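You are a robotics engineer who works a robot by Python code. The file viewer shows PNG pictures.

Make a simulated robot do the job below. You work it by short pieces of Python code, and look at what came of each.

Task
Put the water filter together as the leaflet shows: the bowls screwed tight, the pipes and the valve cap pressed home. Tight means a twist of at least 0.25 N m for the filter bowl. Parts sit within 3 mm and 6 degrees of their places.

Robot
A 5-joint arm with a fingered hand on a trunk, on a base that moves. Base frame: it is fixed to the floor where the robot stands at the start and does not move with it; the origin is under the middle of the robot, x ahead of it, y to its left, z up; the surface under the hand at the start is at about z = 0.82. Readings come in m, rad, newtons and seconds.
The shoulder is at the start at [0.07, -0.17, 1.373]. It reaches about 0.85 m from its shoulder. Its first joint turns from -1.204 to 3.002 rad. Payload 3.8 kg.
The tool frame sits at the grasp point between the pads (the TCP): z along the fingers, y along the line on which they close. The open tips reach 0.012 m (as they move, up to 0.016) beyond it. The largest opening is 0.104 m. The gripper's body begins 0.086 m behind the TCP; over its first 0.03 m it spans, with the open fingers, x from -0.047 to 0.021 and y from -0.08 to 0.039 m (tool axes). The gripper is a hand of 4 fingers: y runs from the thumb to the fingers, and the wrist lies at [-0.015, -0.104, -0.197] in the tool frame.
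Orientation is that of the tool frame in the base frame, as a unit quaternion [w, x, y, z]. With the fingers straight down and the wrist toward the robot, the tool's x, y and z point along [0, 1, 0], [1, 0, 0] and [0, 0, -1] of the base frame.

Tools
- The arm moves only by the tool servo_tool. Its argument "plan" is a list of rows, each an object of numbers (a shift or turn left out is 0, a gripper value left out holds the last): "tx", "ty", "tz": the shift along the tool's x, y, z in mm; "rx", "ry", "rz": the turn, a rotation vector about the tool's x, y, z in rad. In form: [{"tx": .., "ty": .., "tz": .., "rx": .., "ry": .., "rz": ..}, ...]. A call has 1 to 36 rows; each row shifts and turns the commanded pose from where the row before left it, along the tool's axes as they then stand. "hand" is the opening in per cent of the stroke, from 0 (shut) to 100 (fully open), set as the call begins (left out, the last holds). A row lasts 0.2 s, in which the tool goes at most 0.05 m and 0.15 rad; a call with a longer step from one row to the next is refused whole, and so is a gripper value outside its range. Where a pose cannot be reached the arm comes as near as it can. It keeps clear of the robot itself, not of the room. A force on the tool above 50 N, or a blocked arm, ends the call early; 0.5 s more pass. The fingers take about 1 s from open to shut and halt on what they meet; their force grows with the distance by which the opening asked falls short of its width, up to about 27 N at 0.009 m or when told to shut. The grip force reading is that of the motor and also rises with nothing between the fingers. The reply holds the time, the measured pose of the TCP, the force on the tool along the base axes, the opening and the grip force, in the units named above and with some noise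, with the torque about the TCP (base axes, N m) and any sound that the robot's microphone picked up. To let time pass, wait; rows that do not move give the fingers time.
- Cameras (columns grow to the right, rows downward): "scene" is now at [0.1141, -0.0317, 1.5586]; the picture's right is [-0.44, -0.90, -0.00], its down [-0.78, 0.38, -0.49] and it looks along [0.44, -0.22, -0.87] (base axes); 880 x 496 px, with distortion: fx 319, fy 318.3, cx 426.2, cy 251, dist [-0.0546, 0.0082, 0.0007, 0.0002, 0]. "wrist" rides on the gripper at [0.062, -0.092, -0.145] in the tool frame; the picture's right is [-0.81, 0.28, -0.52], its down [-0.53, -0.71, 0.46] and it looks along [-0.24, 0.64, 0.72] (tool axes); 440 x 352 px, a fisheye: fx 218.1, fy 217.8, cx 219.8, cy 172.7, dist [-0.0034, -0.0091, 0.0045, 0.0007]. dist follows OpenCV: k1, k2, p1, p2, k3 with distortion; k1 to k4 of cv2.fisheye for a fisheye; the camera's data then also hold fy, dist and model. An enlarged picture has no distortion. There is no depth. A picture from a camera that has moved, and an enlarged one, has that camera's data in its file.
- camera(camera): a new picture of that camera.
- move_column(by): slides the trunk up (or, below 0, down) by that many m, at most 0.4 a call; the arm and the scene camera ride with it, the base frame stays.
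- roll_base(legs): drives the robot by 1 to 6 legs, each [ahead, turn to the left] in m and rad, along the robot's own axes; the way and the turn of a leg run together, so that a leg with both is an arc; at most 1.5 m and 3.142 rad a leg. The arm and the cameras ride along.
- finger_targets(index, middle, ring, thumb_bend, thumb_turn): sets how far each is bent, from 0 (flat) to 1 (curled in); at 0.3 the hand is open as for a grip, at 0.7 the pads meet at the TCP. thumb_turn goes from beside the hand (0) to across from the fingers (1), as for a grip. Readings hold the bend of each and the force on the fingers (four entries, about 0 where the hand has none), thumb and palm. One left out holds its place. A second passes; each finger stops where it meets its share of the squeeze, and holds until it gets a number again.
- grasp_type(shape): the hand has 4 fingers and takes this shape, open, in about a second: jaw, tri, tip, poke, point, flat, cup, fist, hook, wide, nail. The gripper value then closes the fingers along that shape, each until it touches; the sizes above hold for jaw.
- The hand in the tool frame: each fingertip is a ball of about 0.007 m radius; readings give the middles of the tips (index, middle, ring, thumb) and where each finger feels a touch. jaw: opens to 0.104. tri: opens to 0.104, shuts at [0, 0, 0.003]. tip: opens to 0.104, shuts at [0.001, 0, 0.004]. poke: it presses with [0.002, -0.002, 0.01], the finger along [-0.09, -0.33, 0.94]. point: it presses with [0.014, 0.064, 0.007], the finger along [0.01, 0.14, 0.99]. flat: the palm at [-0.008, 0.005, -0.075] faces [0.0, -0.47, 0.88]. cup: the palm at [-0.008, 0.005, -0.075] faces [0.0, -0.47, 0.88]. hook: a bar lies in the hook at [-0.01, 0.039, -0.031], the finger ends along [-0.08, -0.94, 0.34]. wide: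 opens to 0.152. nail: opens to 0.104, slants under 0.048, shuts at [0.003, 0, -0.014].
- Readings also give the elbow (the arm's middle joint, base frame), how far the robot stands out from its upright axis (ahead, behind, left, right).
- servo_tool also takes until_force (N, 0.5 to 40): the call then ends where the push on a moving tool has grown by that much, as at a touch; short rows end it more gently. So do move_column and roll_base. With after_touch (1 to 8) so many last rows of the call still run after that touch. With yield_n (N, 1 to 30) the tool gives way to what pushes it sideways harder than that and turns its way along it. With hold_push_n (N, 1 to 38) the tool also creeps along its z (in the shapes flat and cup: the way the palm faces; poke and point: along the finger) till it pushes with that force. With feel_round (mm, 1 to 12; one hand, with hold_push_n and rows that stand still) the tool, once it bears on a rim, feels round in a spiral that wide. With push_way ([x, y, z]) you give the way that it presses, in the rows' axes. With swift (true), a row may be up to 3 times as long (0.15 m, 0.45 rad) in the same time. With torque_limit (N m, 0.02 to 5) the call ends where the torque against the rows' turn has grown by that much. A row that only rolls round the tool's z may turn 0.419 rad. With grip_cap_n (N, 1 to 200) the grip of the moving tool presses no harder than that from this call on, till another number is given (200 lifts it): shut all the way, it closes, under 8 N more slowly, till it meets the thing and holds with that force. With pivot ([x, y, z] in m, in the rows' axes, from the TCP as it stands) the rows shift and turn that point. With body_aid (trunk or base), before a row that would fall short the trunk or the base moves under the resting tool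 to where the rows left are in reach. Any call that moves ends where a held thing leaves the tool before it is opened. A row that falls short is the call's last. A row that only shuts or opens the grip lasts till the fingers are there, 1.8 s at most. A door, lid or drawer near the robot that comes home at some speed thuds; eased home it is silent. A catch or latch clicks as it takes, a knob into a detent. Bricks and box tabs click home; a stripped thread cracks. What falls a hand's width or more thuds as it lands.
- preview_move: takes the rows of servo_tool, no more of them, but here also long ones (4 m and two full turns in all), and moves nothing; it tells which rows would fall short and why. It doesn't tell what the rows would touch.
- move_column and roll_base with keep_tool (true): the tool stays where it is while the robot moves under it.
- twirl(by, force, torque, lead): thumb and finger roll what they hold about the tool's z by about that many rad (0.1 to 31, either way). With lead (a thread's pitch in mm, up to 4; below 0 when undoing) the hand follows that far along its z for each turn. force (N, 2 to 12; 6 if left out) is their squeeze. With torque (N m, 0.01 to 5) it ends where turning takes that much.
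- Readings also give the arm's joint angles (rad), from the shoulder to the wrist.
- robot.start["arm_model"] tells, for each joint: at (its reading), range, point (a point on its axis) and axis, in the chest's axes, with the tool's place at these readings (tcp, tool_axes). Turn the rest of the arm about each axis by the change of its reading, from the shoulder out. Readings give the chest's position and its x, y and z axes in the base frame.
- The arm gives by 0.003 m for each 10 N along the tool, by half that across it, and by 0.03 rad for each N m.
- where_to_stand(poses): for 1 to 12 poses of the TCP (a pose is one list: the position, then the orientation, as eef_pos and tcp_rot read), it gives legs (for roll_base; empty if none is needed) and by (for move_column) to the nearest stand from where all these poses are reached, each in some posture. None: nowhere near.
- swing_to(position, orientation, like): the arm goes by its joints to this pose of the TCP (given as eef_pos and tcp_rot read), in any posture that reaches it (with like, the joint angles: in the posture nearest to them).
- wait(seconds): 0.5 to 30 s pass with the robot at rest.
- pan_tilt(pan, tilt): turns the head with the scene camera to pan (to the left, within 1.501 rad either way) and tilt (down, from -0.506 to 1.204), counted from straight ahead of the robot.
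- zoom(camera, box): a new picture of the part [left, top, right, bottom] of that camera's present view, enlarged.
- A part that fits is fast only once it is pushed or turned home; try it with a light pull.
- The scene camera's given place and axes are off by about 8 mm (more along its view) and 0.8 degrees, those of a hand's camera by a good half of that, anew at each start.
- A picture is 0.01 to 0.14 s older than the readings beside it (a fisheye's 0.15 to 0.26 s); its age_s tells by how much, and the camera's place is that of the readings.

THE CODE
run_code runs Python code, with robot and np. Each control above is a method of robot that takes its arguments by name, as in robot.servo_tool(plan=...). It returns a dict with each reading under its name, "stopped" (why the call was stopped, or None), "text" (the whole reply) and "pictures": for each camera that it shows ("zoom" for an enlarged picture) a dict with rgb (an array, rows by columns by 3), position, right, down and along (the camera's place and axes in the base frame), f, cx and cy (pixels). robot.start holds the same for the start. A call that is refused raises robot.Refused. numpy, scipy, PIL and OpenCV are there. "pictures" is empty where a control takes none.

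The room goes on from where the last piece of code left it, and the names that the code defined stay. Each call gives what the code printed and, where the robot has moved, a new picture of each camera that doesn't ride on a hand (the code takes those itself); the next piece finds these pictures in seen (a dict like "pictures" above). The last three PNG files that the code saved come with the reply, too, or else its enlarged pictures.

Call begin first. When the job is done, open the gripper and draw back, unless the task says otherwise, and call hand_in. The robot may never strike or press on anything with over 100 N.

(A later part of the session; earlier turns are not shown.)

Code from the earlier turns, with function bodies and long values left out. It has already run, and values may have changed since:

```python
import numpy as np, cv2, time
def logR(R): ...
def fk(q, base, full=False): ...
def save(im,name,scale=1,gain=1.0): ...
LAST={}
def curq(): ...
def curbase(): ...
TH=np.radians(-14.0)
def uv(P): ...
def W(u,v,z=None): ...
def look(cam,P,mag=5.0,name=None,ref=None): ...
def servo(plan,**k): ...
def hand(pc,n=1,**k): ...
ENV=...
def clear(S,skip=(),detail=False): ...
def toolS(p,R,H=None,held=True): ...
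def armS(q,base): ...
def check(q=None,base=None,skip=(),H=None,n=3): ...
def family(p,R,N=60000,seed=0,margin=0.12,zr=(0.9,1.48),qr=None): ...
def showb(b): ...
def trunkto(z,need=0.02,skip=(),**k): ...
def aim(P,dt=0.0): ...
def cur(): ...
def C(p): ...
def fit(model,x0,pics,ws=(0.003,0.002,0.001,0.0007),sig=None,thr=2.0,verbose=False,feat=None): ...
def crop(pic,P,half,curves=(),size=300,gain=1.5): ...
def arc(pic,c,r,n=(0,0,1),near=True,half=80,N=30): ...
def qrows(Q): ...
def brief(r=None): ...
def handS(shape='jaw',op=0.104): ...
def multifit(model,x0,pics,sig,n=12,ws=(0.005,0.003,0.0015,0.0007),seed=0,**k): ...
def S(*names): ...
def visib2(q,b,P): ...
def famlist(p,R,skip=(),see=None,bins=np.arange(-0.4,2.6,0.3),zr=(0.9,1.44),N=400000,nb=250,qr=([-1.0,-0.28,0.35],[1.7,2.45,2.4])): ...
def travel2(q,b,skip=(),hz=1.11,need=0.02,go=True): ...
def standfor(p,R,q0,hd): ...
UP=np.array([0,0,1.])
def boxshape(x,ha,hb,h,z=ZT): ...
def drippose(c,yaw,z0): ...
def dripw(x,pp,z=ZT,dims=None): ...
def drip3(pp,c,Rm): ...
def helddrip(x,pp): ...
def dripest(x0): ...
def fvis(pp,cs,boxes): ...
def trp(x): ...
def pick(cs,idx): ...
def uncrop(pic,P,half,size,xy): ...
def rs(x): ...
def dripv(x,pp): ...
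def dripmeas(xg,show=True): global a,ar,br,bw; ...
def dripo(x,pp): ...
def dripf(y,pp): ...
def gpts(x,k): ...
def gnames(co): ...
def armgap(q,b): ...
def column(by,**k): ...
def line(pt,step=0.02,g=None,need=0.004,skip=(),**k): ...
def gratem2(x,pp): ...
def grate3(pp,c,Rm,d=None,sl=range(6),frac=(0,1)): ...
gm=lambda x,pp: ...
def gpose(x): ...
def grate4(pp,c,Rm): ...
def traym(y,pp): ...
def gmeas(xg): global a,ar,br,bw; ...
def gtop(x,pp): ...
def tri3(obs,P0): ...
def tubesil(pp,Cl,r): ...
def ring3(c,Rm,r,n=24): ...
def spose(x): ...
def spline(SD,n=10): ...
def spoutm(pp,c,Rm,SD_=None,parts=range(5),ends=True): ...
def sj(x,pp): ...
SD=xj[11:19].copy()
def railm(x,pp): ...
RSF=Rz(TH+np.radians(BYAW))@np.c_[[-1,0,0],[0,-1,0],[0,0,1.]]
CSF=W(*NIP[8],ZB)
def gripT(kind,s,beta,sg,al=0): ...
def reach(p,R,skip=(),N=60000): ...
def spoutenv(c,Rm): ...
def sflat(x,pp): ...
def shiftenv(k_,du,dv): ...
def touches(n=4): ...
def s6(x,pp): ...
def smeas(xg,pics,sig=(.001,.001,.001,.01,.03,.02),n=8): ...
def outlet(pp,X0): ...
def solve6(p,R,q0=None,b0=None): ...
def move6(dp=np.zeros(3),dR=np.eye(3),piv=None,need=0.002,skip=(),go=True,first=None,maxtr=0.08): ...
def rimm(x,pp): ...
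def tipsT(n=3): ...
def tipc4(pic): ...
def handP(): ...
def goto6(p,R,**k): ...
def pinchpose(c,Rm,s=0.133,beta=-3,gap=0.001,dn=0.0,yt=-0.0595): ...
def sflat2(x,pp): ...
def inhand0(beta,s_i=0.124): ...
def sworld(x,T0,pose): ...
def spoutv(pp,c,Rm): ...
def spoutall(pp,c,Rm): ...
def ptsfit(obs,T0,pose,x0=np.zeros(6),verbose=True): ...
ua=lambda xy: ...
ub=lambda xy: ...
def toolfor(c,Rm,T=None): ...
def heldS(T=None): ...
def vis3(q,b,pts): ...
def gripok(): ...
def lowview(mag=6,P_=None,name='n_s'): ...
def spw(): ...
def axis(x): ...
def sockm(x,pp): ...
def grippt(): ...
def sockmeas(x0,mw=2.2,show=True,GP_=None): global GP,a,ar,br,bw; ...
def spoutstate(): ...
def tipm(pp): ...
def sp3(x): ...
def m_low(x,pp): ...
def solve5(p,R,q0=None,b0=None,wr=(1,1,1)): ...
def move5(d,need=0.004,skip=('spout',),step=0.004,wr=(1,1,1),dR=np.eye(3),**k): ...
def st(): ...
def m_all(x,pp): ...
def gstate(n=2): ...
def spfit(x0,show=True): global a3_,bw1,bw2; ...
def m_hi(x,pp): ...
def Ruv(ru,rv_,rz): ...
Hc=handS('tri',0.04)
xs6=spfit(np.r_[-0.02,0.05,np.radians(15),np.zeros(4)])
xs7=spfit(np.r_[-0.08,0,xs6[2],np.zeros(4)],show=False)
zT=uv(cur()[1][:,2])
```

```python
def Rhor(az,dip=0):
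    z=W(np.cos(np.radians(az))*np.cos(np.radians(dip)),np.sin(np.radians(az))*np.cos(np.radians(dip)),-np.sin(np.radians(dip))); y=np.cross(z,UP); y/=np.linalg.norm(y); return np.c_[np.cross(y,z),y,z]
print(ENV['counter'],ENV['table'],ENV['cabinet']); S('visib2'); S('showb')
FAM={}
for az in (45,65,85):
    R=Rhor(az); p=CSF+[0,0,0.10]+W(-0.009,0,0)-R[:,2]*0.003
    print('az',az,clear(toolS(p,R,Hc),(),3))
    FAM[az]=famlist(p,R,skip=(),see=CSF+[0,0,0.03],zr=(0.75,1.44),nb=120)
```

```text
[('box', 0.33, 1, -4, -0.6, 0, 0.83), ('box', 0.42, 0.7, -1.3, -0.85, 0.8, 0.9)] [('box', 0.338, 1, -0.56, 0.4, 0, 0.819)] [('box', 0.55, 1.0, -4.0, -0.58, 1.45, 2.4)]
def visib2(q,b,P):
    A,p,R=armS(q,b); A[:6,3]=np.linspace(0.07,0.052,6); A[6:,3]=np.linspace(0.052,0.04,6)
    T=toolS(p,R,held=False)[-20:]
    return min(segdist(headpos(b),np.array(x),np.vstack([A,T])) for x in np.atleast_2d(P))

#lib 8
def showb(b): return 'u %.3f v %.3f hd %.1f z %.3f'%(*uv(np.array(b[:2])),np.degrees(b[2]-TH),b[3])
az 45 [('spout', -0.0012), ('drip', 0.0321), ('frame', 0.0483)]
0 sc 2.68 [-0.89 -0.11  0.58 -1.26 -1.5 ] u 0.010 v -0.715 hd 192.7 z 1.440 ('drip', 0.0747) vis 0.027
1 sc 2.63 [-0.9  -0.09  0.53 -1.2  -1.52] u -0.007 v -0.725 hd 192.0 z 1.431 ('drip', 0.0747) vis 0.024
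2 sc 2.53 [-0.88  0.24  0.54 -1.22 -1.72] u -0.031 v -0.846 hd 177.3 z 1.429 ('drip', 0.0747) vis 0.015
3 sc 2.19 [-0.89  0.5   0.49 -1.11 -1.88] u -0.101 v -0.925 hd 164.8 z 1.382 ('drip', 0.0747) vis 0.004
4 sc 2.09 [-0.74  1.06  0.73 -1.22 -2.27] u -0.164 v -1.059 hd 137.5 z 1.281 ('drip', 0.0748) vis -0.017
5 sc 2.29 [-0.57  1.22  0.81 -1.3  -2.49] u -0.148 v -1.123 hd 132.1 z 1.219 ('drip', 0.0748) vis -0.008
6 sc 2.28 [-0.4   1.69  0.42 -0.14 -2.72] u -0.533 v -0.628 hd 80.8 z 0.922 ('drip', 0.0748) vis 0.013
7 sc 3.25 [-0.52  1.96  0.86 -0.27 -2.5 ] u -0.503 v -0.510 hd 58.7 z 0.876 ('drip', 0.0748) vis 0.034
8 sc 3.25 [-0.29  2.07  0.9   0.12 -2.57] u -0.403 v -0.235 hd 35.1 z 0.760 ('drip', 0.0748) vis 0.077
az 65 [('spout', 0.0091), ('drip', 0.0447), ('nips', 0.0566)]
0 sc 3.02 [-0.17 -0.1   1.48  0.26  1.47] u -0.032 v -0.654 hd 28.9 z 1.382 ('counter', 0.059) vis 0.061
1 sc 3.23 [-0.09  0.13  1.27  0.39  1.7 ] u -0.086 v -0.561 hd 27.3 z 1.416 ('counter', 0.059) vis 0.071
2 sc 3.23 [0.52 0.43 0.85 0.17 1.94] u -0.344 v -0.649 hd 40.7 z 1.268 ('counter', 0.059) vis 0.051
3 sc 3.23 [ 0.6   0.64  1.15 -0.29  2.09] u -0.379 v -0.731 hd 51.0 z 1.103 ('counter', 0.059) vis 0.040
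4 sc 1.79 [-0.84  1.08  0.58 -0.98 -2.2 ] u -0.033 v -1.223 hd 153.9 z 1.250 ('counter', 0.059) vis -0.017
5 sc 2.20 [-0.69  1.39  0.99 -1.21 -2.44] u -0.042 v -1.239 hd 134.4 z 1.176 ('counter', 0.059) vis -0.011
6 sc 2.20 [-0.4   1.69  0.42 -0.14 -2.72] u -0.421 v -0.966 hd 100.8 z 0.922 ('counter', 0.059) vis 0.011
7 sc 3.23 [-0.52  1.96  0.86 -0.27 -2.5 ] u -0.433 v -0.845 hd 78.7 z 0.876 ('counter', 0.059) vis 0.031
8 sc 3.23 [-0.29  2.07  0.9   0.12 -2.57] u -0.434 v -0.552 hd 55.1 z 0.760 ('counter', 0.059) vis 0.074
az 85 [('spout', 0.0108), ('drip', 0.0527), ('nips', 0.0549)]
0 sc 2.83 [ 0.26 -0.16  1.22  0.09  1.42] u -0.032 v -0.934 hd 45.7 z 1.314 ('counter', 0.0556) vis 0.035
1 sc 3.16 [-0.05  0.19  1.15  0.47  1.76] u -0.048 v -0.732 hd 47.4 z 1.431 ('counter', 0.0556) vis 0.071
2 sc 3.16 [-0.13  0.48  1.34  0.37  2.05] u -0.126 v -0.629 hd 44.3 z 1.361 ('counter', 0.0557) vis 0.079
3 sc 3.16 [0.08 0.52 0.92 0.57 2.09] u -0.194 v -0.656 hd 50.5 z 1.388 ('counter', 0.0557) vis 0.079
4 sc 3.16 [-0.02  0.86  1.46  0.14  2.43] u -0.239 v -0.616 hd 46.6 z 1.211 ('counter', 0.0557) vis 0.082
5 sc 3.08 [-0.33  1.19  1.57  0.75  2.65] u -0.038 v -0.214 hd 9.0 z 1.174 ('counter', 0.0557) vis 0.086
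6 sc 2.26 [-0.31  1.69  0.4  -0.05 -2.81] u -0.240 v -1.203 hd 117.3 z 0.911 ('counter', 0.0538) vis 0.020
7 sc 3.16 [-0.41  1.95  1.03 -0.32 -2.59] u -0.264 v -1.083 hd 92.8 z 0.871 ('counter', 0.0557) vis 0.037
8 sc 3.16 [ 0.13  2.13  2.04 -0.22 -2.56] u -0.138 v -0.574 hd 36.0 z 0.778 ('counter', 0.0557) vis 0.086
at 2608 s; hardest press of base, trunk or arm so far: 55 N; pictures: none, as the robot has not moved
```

```python
def pose_h(az,s=0.112,du=0,dv=0):
    R=Rhor(az); return CSF+[0,0,s]+W(du,dv,0)-R[:,2]*0.003,R
p,R=pose_h(82); F=family(p,R,zr=(1.0,1.42),N=600000,qr=([-0.8,-0.1,0.6],[1.2,1.5,2.2])); U=uv(F[:,5:7]); hd=np.degrees(F[:,7]-TH)
k=(U[:,1]>-0.75)&(U[:,0]<-0.06)&(hd>0)&(hd<70)&(F[:,4]>0)&(F[:,4]<2.6); F=F[k]; print(len(F)); out=[]
for x in F[:250]:
    q,b=x[:5],x[5:]; qa,ta,ra=solve6(*pose_h(92),q,b); qb,tb,rb=solve6(*pose_h(72),q,b)
    out.append((abs(ta-tb)+10*max(np.abs(ra).max(),np.abs(rb).max()),q,b,ta,tb,np.abs(qa-qb).max()))
out.sort(key=lambda o:o[0])
for o in out[:10]: print('%.3f'%o[0],o[1].round(2),showb(o[2]),'%.3f %.3f dq %.2f'%o[3:],'vis %.3f'%visib2(o[1],o[2],np.array([CSF+[0,0,0.02],CSF+RSF@[0.08,0,0.13]])),clear(armS(o[1],o[2])[0],(),1))
```

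```text
59960
0.033 [-0.18  0.83  2.16 -0.32  2.38] u -0.086 v -0.575 hd 33.7 z 1.143 -0.115 -0.085 dq 0.54 vis 0.083 [('counter', 0.0537)]
0.121 [-0.24  0.73  0.79  1.1   2.27] u -0.082 v -0.304 hd 32.9 z 1.411 -0.062 0.059 dq 0.53 vis 0.049 [('counter', 0.0677)]
0.123 [-0.21  0.71  0.78  1.07  2.26] u -0.096 v -0.330 hd 34.8 z 1.417 -0.064 0.059 dq 0.59 vis 0.053 [('counter', 0.0677)]
0.124 [-0.26  0.72  0.84  1.07  2.26] u -0.076 v -0.307 hd 32.3 z 1.411 -0.062 0.061 dq 0.53 vis 0.051 [('counter', 0.0677)]
0.126 [-0.14  0.79  0.69  1.07  2.36] u -0.152 v -0.322 hd 37.2 z 1.381 -0.067 0.059 dq 0.50 vis 0.057 [('counter', 0.0677)]
0.127 [-0.29  0.91  0.91  1.11  2.43] u -0.074 v -0.214 hd 25.1 z 1.340 -0.063 0.064 dq 0.31 vis 0.053 [('counter', 0.0677)]
0.128 [-0.22  0.87  0.78  1.13  2.42] u -0.110 v -0.243 hd 30.3 z 1.354 -0.065 0.063 dq 0.33 vis 0.052 [('counter', 0.0677)]
0.128 [-0.27  0.91  0.88  1.12  2.43] u -0.083 v -0.216 hd 26.0 z 1.339 -0.064 0.064 dq 0.31 vis 0.053 [('counter', 0.0677)]
0.128 [-0.34  1.01  1.71  0.45  2.5 ] u -0.065 v -0.324 hd 16.8 z 1.225 -0.063 0.065 dq 0.42 vis 0.093 [('counter', 0.0677)]
0.132 [-0.3   0.92  1.07  0.98  2.44] u -0.080 v -0.235 hd 23.5 z 1.323 -0.064 0.067 dq 0.34 vis 0.064 [('counter', 0.0677)]
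at 2608 s; hardest press of base, trunk or arm so far: 55 N; pictures: none, as the robot has not moved
```

```python
import inspect
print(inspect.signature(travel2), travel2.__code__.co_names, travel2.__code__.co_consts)
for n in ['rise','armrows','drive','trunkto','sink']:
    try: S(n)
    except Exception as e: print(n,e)
p,R=pose_h(90,du=-0.010); qH,bH=standfor(p,R,np.array([-0.3,0.92,1.3,0.72,2.42]),28)
qP,res=solve5(p-R[:,2]*0.07,R,qH,bH); print(qP.round(2),res.round(1),check(qP,bH,(),n=2))
```

```text
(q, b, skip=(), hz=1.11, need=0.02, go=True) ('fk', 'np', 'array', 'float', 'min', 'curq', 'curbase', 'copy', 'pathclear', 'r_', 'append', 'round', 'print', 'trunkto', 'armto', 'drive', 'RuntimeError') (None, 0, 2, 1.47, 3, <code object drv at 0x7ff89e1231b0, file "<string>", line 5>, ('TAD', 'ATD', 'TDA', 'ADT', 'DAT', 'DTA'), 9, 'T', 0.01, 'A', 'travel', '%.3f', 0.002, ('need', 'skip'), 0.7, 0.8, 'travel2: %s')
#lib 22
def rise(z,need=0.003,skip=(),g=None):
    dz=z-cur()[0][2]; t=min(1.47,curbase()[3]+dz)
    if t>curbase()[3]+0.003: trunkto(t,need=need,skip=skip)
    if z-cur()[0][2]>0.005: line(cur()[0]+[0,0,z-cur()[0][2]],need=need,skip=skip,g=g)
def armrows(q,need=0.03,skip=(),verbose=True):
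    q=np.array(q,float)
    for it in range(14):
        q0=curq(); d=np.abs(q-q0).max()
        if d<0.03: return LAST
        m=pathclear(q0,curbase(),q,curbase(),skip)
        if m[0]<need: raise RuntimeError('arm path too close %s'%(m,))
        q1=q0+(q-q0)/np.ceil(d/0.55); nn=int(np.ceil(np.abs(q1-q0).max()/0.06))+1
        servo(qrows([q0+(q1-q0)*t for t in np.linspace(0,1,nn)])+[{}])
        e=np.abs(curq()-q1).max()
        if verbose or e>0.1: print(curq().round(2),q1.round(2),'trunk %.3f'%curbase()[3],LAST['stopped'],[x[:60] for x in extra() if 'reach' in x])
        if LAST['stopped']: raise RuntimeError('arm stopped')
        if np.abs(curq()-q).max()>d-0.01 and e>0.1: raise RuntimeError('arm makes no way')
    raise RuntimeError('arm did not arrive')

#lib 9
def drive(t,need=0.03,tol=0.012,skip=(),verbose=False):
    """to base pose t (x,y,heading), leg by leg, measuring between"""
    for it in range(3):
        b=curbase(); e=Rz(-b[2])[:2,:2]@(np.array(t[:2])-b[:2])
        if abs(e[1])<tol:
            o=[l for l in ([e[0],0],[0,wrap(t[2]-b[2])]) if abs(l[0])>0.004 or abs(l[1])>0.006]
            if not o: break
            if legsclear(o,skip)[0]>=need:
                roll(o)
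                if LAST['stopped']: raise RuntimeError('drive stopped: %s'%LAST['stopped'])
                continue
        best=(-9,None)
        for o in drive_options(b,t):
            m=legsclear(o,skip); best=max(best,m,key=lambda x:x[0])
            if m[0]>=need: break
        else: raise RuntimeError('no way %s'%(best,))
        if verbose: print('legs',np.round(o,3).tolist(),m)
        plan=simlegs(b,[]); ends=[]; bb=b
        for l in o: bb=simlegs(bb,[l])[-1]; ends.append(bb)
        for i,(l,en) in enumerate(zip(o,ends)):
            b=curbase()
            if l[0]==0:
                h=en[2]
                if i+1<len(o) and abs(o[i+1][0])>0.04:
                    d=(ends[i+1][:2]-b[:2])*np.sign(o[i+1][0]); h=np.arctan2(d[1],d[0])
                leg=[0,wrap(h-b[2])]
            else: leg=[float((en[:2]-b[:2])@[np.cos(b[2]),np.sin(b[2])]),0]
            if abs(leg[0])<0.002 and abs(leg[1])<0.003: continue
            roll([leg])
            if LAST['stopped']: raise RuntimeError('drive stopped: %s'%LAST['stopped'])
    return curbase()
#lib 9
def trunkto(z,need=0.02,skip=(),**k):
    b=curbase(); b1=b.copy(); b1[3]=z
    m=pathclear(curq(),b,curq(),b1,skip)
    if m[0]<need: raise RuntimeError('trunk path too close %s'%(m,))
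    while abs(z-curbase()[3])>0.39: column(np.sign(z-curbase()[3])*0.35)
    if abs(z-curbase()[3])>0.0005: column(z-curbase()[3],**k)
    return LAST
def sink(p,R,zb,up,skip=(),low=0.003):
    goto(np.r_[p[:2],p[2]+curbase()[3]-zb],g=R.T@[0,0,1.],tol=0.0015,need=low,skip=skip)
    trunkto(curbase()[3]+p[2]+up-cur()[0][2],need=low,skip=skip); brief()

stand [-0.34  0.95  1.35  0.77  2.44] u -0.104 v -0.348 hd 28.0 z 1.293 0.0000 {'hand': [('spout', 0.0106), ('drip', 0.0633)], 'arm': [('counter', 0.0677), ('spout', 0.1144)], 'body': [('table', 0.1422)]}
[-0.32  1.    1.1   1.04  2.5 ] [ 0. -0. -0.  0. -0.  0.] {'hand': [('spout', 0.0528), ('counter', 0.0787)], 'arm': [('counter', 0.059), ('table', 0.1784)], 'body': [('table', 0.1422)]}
at 2608 s; hardest press of base, trunk or arm so far: 55 N; pictures: none, as the robot has not moved
```

```python
HS=handS('tri',0.044)
print(showb(curbase()),curq())
print(travel2(qP,bH,hz=1.2,need=0.03,go=False))
```

```text
u -0.239 v -0.103 hd 35.7 z 1.284 [ 0.213  1.19   1.595 -1.599  0.065]
travel TAD 0.056
None
at 2608 s; hardest press of base, trunk or arm so far: 55 N; pictures: none, as the robot has not moved
```

```python
travel2(qP,bH,hz=1.2,need=0.03); brief(); print(showb(curbase()),curq(),check(n=2)); aim(CSF+[0,0,0.08])
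```

```text
travel TAD 0.056
stop: None | uvz [ 0.4813 -0.5551  1.1505] zT [-0.031  0.999  0.009] yaw 1.8 F [-0.4, 0.2, -0.2] T [0.01, 0.03, -0.01] op 0.0442 g 0.1 ff [0.0, 0.1, 0.1, 0.1, 0.1] q [-0.32  1.    1.09  1.04  2.5 ] u -0.104 v -0.349 hd 28.0 z 1.473
u -0.104 v -0.349 hd 28.0 z 1.473 [-0.319  1.     1.091  1.04   2.501] {'hand': [('spout', 0.1199), ('bowl2', 0.2133)], 'arm': [('counter', 0.1981), ('spout', 0.2126)], 'body': [('table', 0.1423)]}
at 2637 s; hardest press of base, trunk or arm so far: 55 N; pictures: scene
```

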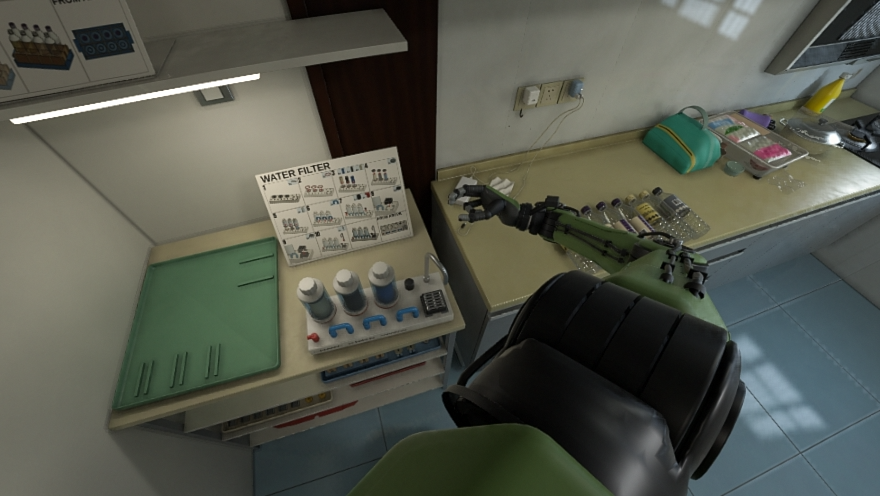

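```python
trunkto(1.36,until_force=6); print(LAST['stopped'],uv(np.array(LAST['elbow'])) if 'elbow' in LAST else [k for k in LAST if 'elb' in k]); print(check(n=2))
trunkto(curbase()[3]+CSF[2]+0.112-cur()[0][2],until_force=6); print(LAST['stopped']); brief(); print(check(n=2))
PS=CSF+RSF@[0.04,0,0.10]
aim(PS); a2_=C(look('scene',PS,4.5,'n_s')); b2_=C(look('wrist',PS,1.5,'n_w'))
c,Rm=sp3(xs7)
save(np.hstack([crop(a2_,PS,0.13,spoutm(a2_,c,Rm),750,1.8),crop(b2_,PS,0.13,spoutm(b2_,c,Rm),750,1.6)]),'v.png')
```

```text
None [ 0.1464 -0.725   1.1803]
{'hand': [('spout', 0.0457), ('counter', 0.1314)], 'arm': [('counter', 0.1019), ('spout', 0.1852)], 'body': [('table', 0.1404)]}
None
stop: None | uvz [ 0.4825 -0.5539  0.9697] zT [-0.026  1.     0.008] yaw 1.5 F [0.7, -0.5, 0.5] T [0.01, 0.0, -0.01] op 0.0442 g 0.1 ff [0.1, 0.0, 0.1, 0.1, 0.0] q [-0.32  1.    1.09  1.04  2.5 ] u -0.102 v -0.347 hd 28.0 z 1.296
{'hand': [('spout', 0.0534), ('counter', 0.0802)], 'arm': [('counter', 0.0599), ('table', 0.1785)], 'body': [('table', 0.14)]}
at 2651 s; hardest press of base, trunk or arm so far: 55 N; pictures: scene, v.png
```

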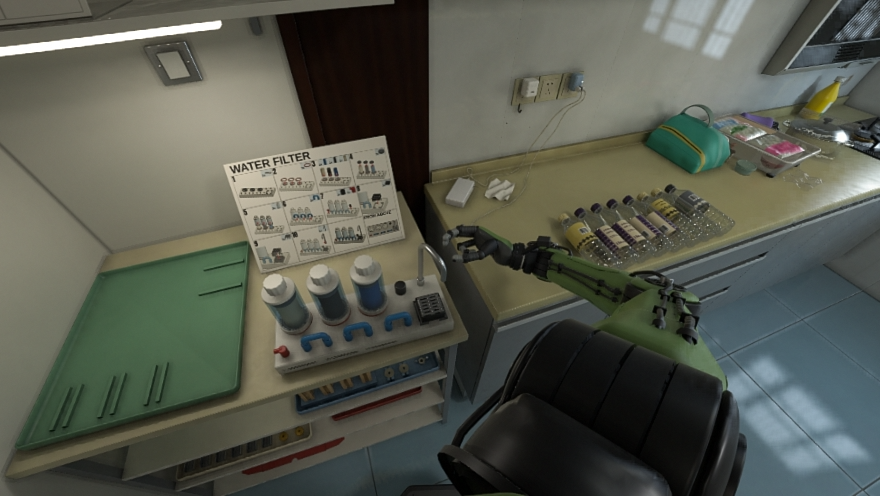

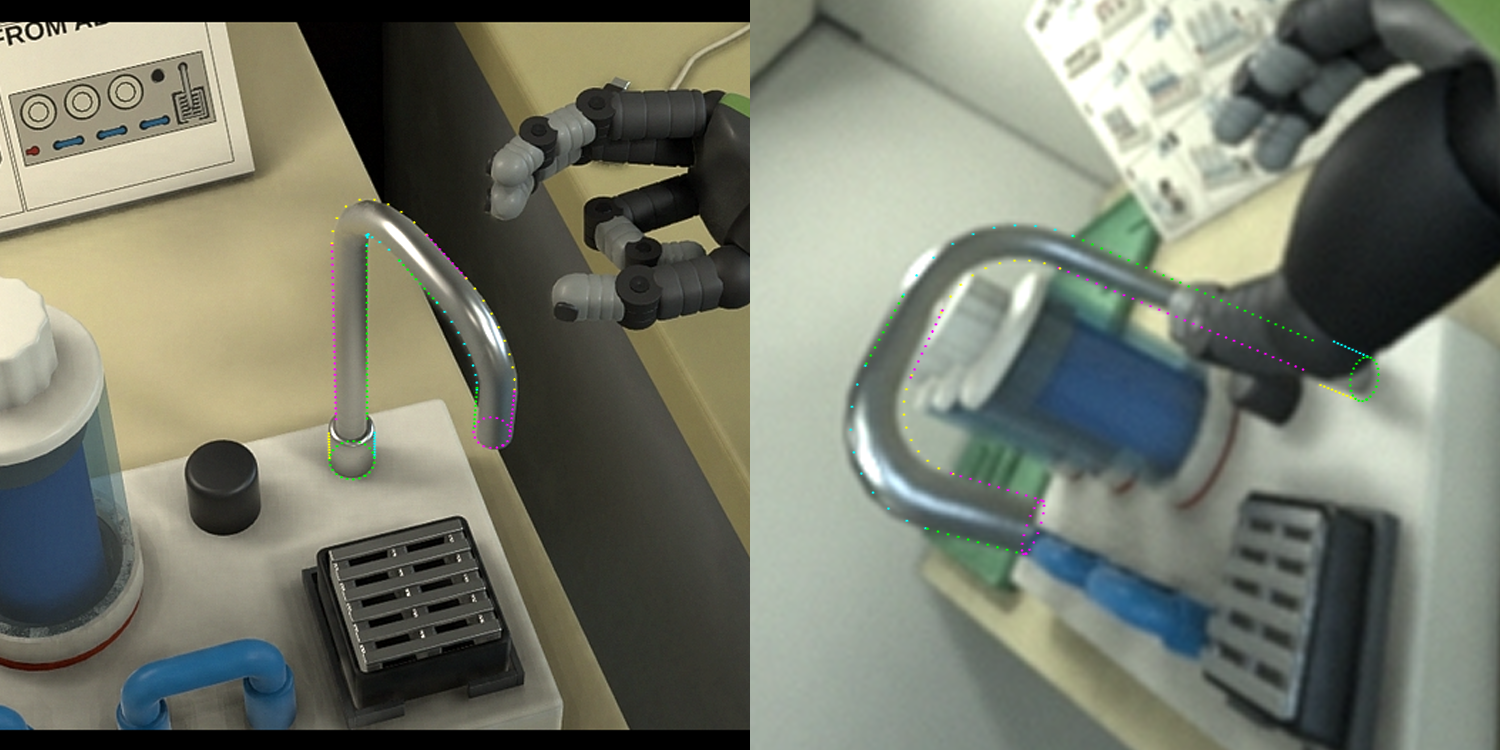

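```python
def m_r(x,pp):
    c,Rm=sp3(x)
    if pp['cam']=='wrist':
        c=c+W(0.8,-0.6,0)*x[5]+UP*x[6]
        return spoutm(pp,c,Rm,parts=[1,2,3,4],ends=False)+[ring3(c+Rm@[SD[4],0,SD[6]],Rm,SD[0],18)]
    return spoutm(pp,c,Rm,ends=False)+[arc(pp,c,SD[1],near=True,half=80,N=30)]
def spr(x0,show=True,wrist=True,n=10):
    global a2_,b2_
    a2_=C(look('scene',PS,6,'n_s')); b2_=C(look('wrist',CSF+RSF@[0.05,0,0.15],1.8,'n_w'))
    x=multifit(m_r,x0,[a2_,b2_] if wrist else [a2_],[.015,.015,.06,.001,.001,.0005,.0005],n=n,ws=(0.004,0.002,0.001)); print('lean u,v,yaw',np.degrees(x[:3]).round(2),(x[3:]*1e3).round(2),fit.info)
    if show: save(np.hstack([crop(a2_,PS,0.10,m_r(x,a2_),750,1.8),crop(b2_,CSF+RSF@[0.05,0,0.15],0.08,m_r(x,b2_),750,1.6)]),'v.png')
    return x
xs8=spr(xs7*[1,1,1,0,0,0,0]); _=spr(xs8,show=False,wrist=False)
c,Rm=sp3(xs8); print('stub',uv(c+Rm@[SD[4],0,0.138]),'nominal',uv(CSF+RSF@[SD[4],0,0.138]))
```

```text
lean u,v,yaw [-5.58  0.56 19.52] [ 0.39 -0.32  0.56  2.02] inl 0.73 med 0.15mm
lean u,v,yaw [-5.58  0.55 19.5 ] [ 0.38 -0.31  0.56  2.02] inl 0.93 med 0.11mm
stub [ 0.3996 -0.5037  0.9886] nominal [ 0.4086 -0.4771  0.9966]
at 2651 s; hardest press of base, trunk or arm so far: 55 N; pictures: v.png
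```

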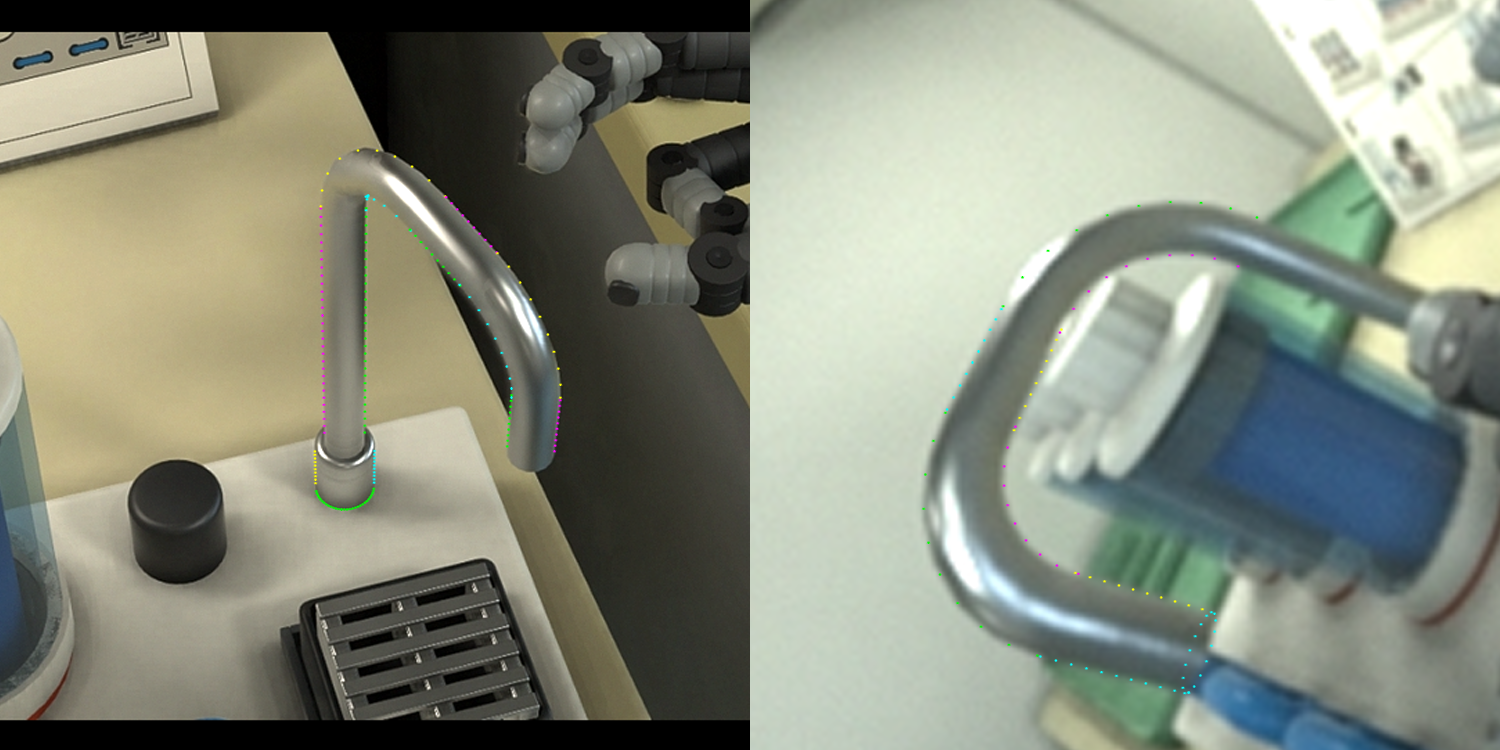

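```python
ENV['spout']=spoutenv(*sp3(xs8)); HS=handS('tri',0.005); hand(5,4,grip_cap_n=6); touches(1)
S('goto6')
p,R=cur(); tgt=W(0.3996,-0.54,0.9876)
q_,res=solve5(fk(curq(),curbase())[0]+tgt-p,Rhor(90)); print(q_.round(2),np.degrees(res[3:]).round(1),check(q_,None,(),n=2))
move6(tgt-p,Rhor(90)@R.T,go=False)
```

```text
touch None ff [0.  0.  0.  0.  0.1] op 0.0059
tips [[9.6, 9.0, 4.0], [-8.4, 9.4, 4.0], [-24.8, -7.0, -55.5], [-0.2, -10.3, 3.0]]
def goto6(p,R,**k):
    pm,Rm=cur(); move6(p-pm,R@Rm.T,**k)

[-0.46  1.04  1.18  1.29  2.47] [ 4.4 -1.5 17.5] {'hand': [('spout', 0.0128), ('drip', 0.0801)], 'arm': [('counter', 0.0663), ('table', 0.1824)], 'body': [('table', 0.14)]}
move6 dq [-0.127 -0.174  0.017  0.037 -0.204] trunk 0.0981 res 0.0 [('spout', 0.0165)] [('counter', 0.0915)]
at 2653 s; hardest press of base, trunk or arm so far: 55 N; pictures: scene
```

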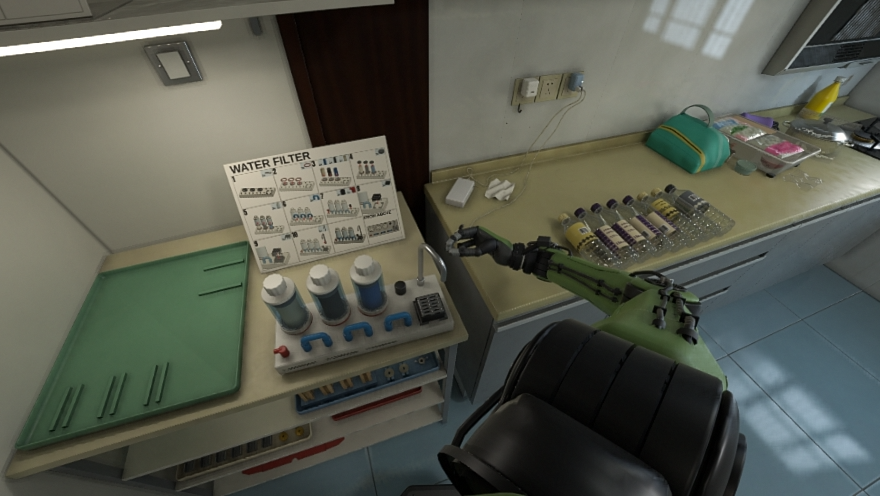

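```python
def to5(pt,**k): return move5(uv(pt-cur()[0]),**k)
stub0=c+Rm@[SD[4],0,0.137]; zt=W(np.cos(np.radians(106)),np.sin(np.radians(106)),0)
to5(stub0-zt*0.045,skip=(),step=0.008,until_force=3); brief()
zt=cur()[1][:,2]; to5(stub0-zt*0.016,step=0.005,until_force=2); st()
stub1=W(0.3968,-0.4772,uv(stub0)[2])
zt=cur()[1][:,2]; to5(stub0+(stub1-stub0)*0.65-zt*0.0127,step=0.002,until_force=2); st(); brief()
xs9=spr(np.r_[xs8[0],0.02,np.radians(8),xs8[3:5],0,0],wrist=False)
```

```text
stop: None | uvz [ 0.4125 -0.5476  0.9878] zT [-0.275  0.959  0.065] yaw 15.9 F [0.2, -0.4, -1.0] T [0.0, 0.02, 0.03] op 0.0059 g 0.1 ff [0.0, 0.0, 0.1, 0.0, 0.0] q [-0.43  1.05  1.15  1.28  2.49] u -0.103 v -0.347 hd 28.0 z 1.292
tcp [ 0.4039 -0.5197  0.9876] op 0.0059 F None [0.0, 0.1, 0.0, 0.1, 0.0] None []
STOPPED stopped in row 12: the force on the tool changed by as much as was asked; the commanded pose now lies on the row's line, as far along as the tool got
tcp [ 0.4009 -0.4993  0.9856] op 0.0068 F None [0.0, 2.6, 0.0, 0.1, 0.0] [None, [-0.0066, 0.0063, 0.0089], None, None] []
stop: stopped in row 12: the force on the tool changed by as much as was asked; the commanded pose now lies on the row's line, as far along as the tool got | uvz [ 0.4009 -0.4993  0.9856] zT [-0.283  0.957  0.065] yaw 16.4 F [1.5, -0.8, -2.1] T [0.01, 0.01, -0.03] op 0.0068 g 0.1 ff [0.0, 2.6, 0.0, 0.1, 0.0] q [-0.47  1.02  1.34  1.11  2.46] u -0.103 v -0.347 hd 28.0 z 1.294
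    touch [None, [-0.0066, 0.0063, 0.0089], None, None]
    stopped in row 12 the force on the tool changed by as much as was asked; the commanded pose now lies on the row's line, as far along as the tool got
lean u,v,yaw [-4.08  3.26 11.35] [ 0.07 -0.59  0.    0.  ] inl 0.87 med 0.07mm
at 2662 s; hardest press of base, trunk or arm so far: 55 N; pictures: scene, v.png
```

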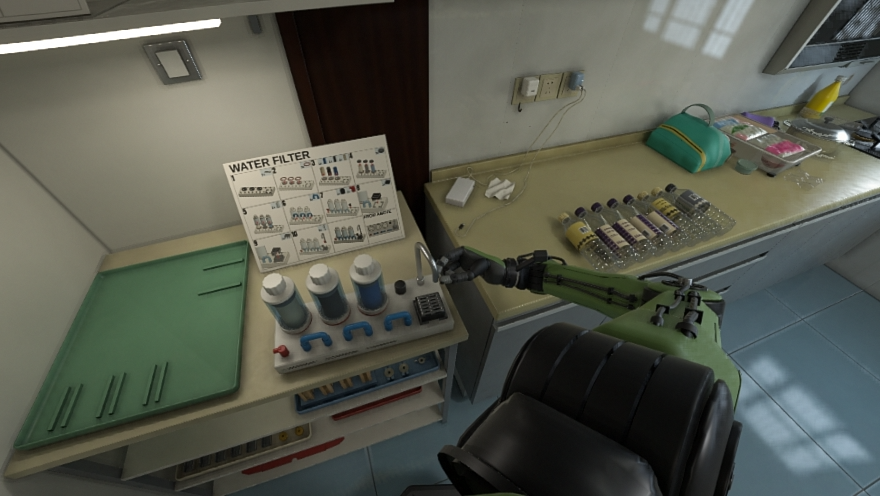

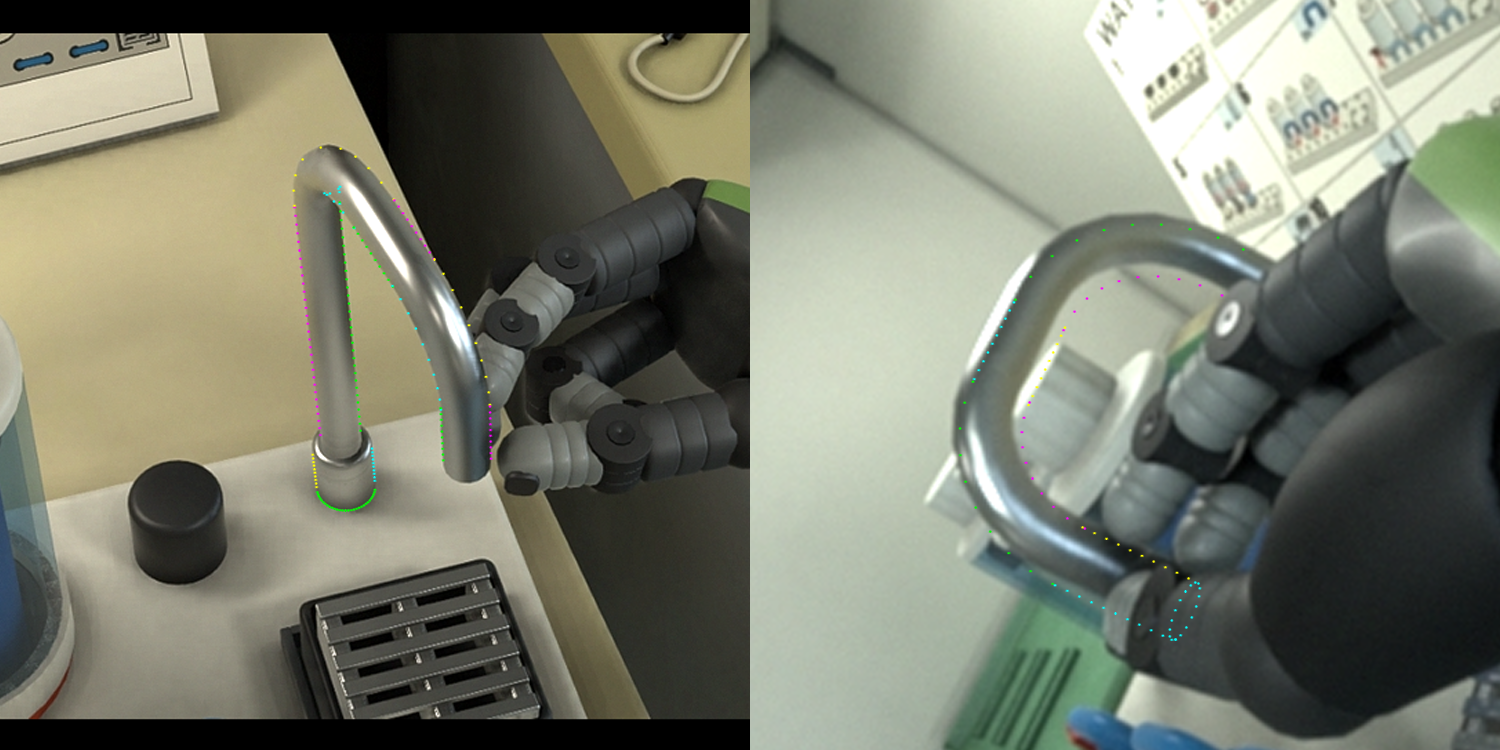

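```python
zt=cur()[1][:,2]; move5(uv(-zt*0.03),step=0.004); st()
xs10=spr(xs9,wrist=False)
```

```text
tcp [ 0.4104 -0.5282  0.9857] op 0.0066 F None [0.0, 0.0, 0.0, 0.0, 0.0] None []
lean u,v,yaw [-7.17  0.57  4.68] [ 0.28 -0.24  0.36 -0.04] inl 0.44 med 0.12mm
at 2664 s; hardest press of base, trunk or arm so far: 55 N; pictures: scene, v.png
```

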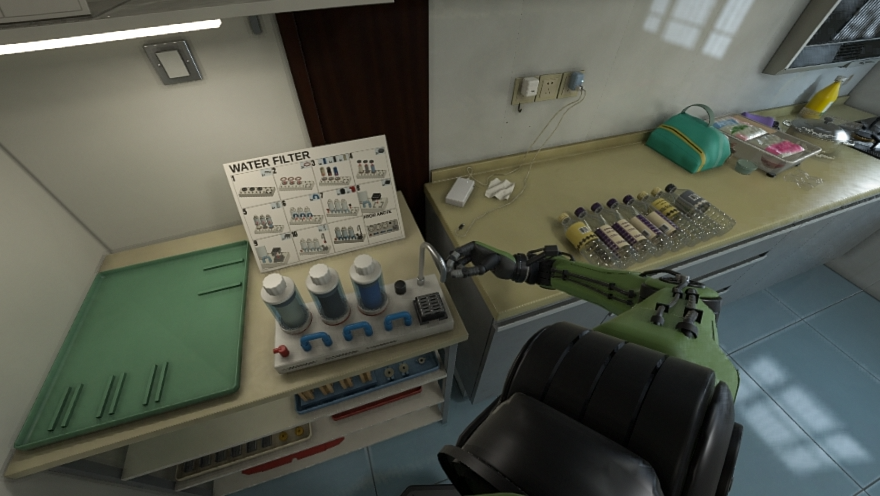

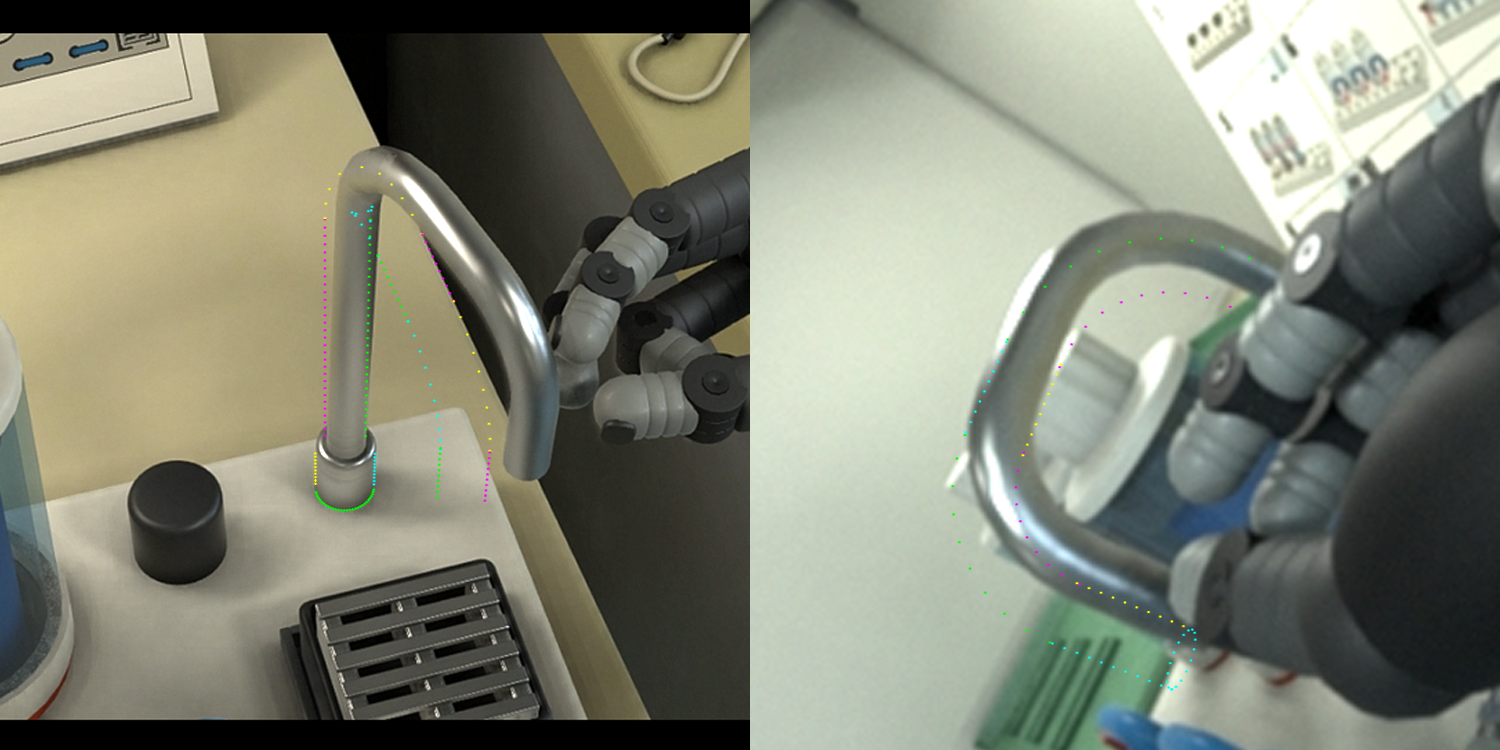

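```python
xs10=spr(np.r_[np.radians([-5.3,-1.5,14]),xs9[3:5],0,0],wrist=False); ENV['spout']=spoutenv(*sp3(xs10))
c,Rm=sp3(xs10); tube=c+Rm[:,2]*0.112; print(uv(tube))
for az in (100,95,90,85,80):
    R=Rhor(az); 
    for nm,pp in (('lean',tube),('up',CSF+[0,0,0.112])):
        q_,dt_,res=solve6(pp+R[:,2]*(-0.0035),R); b=curbase(); b[3]+=dt_; print(az,nm,q_.round(2),'%.3f'%dt_,np.abs(res).max().round(3),check(q_,b,(),H=Hc,n=2)['hand'],check(q_,b,(),H=Hc)['arm'][0])
```

```text
lean u,v,yaw [-5.72 -1.18 15.81] [ 0.31 -0.07  0.    0.  ] inl 0.93 med 0.14mm
[ 0.4797 -0.4826  0.97  ]
100 lean [-0.35  1.12  1.37  0.9   2.58] -0.061 0.0 [('spout', 0.0104), ('nips', 0.0647)] ('counter', 0.0671)
100 up [-0.32  1.14  1.37  0.88  2.61] -0.076 0.0 [('spout', 0.0009), ('nips', 0.0669)] ('counter', 0.0677)
95 lean [-0.35  1.03  1.36  0.84  2.51] -0.029 0.0 [('spout', 0.0108), ('drip', 0.0647)] ('counter', 0.0671)
95 up [-0.33  1.06  1.37  0.82  2.54] -0.043 0.0 [('spout', 0.0012), ('nips', 0.0669)] ('counter', 0.0677)
90 lean [-0.34  0.94  1.33  0.79  2.44] 0.002 0.0 [('spout', 0.0109), ('drip', 0.0628)] ('counter', 0.0671)
90 up [-0.33  0.97  1.35  0.76  2.47] -0.011 0.0 [('spout', 0.0014), ('nips', 0.0669)] ('counter', 0.0677)
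85 lean [-0.33  0.85  1.29  0.76  2.36] 0.034 0.0 [('spout', 0.0109), ('drip', 0.061)] ('counter', 0.0671)
85 up [-0.31  0.87  1.31  0.73  2.39] 0.022 0.0 [('spout', 0.0013), ('nips', 0.0669)] ('counter', 0.0677)
80 lean [-0.29  0.75  1.21  0.75  2.28] 0.069 0.0 [('spout', 0.0106), ('drip', 0.0592)] ('counter', 0.0671)
80 up [-0.28  0.77  1.24  0.72  2.3 ] 0.058 0.0 [('spout', 0.0011), ('drip', 0.0654)] ('counter', 0.0677)
at 2664 s; hardest press of base, trunk or arm so far: 55 N; pictures: v.png
```

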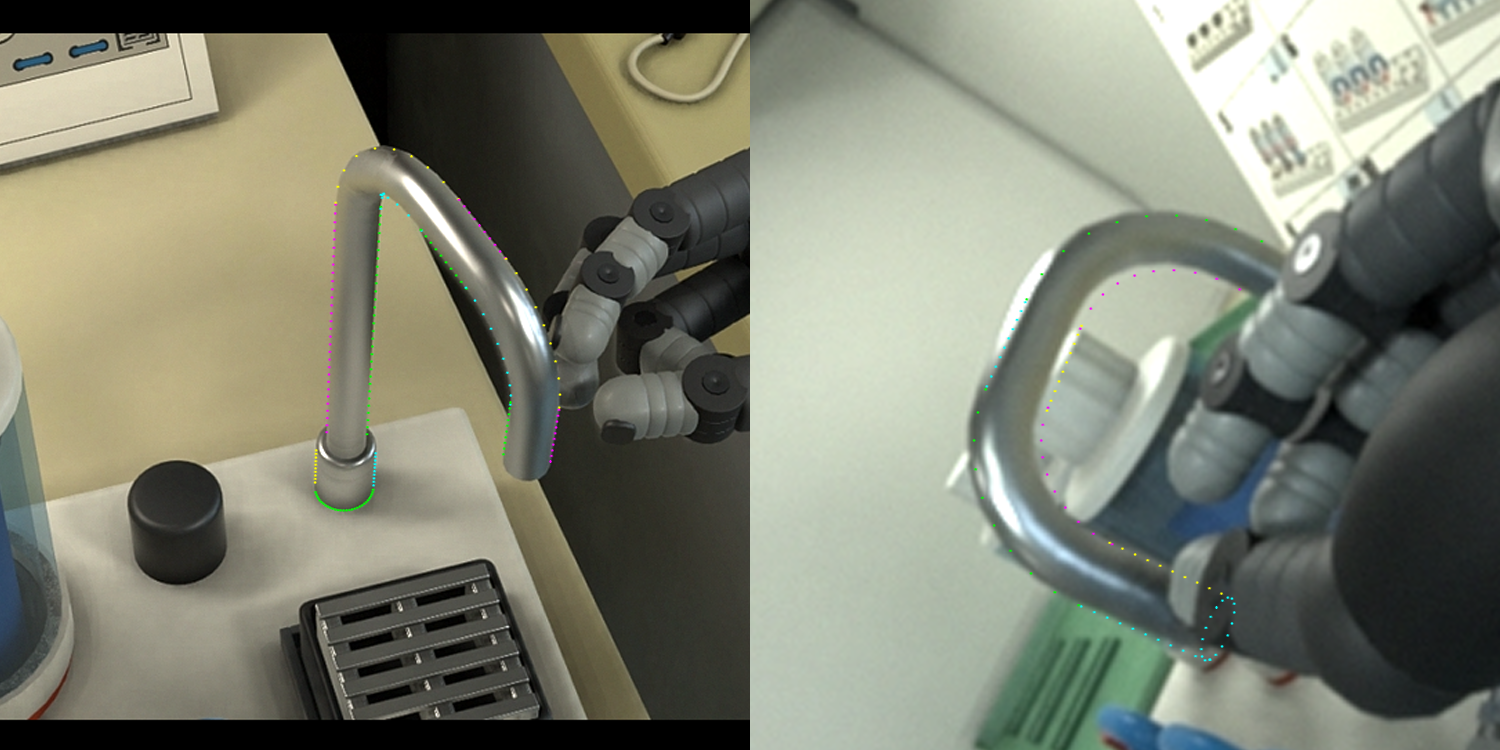

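```python
move5(uv(-cur()[1][:,2]*0.02),skip=(),step=0.007); HS=handS('tri',0.036); hand(0.036/0.104*100,4)
R=Rhor(100); pg=tube-R[:,2]*0.003+R[:,1]*0.0007
to5(pg-R[:,2]*0.07+[0,0,0.0],skip=(),step=0.01); brief()
goto6(pg-R[:,2]*0.05,R,maxtr=0.12,need=0.01); brief()
print(check(n=2))
```

```text
stop: None | uvz [ 0.4929 -0.5539  0.9701] zT [0.009 1.    0.03 ] yaw -0.5 F [0.8, -0.1, 0.4] T [-0.01, 0.03, -0.03] op 0.0367 g 0.1 ff [0.0, 0.1, 0.0, 0.0, 0.0] q [-0.28  0.97  1.07  1.03  2.5 ] u -0.103 v -0.348 hd 28.0 z 1.295
move6 dq [-0.041  0.171  0.128  0.03   0.112] trunk -0.0639 res 0.0 [('spout', 0.0373)] [('counter', 0.0599)]
stop: None | uvz [ 0.4882 -0.5335  0.9698] zT [-0.174  0.985  0.001] yaw 10.0 F [-0.8, 1.1, -0.8] T [-0.02, -0.01, -0.02] op 0.0367 g 0.1 ff [0.1, 0.0, 0.0, 0.1, 0.1] q [-0.32  1.14  1.2   1.05  2.61] u -0.102 v -0.347 hd 28.0 z 1.232
{'hand': [('spout', 0.0353), ('fbase', 0.0797)], 'arm': [('counter', 0.062), ('table', 0.172)], 'body': [('table', 0.1404)]}
at 2672 s; hardest press of base, trunk or arm so far: 55 N; pictures: scene
```

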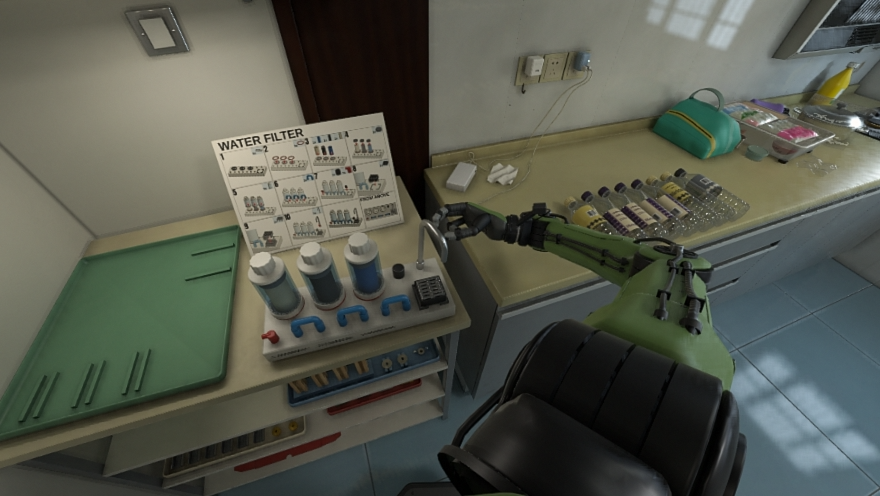

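```python
to5(pg,skip=(),step=0.006,until_force=2); brief()
p,R=cur(); print('tube in tool',(R.T@(tube-p)*1e3).round(1))
aim(PS); a2_=C(look('scene',tube,6,'n_s')); b2_=C(look('wrist',tube,2.2,'n_w'))
def tipcirc(pp):
    p,R=cur(); o=[]
    for t in LAST['fingertips']:
        c_=p+R@np.array(t); d=c_-pp['position']; d/=np.linalg.norm(d); e1=np.cross(d,UP); e1/=np.linalg.norm(e1); e2=np.cross(d,e1); a_=np.linspace(0,2*np.pi,24)
        o.append(c_+0.007*(np.outer(np.cos(a_),e1)+np.outer(np.sin(a_),e2)))
    return o
save(np.hstack([crop(a2_,tube,0.05,spoutm(a2_,c,Rm)+tipcirc(a2_),750,1.8),crop(b2_,tube,0.05,spoutm(b2_,c,Rm)+tipcirc(b2_),750,1.6)]),'v.png')
```

```text
stop: None | uvz [ 0.4812 -0.4861  0.9689] zT [-0.176  0.984  0.003] yaw 10.2 F [1.0, -0.2, 0.1] T [0.01, 0.0, -0.01] op 0.0367 g 0.0 ff [0.0, 0.0, 0.0, 0.0, 0.0] q [-0.34  1.12  1.37  0.89  2.58] u -0.103 v -0.347 hd 28.0 z 1.231
tube in tool [ 1.1 -0.8  3.7]
at 2676 s; hardest press of base, trunk or arm so far: 55 N; pictures: scene, v.png
```

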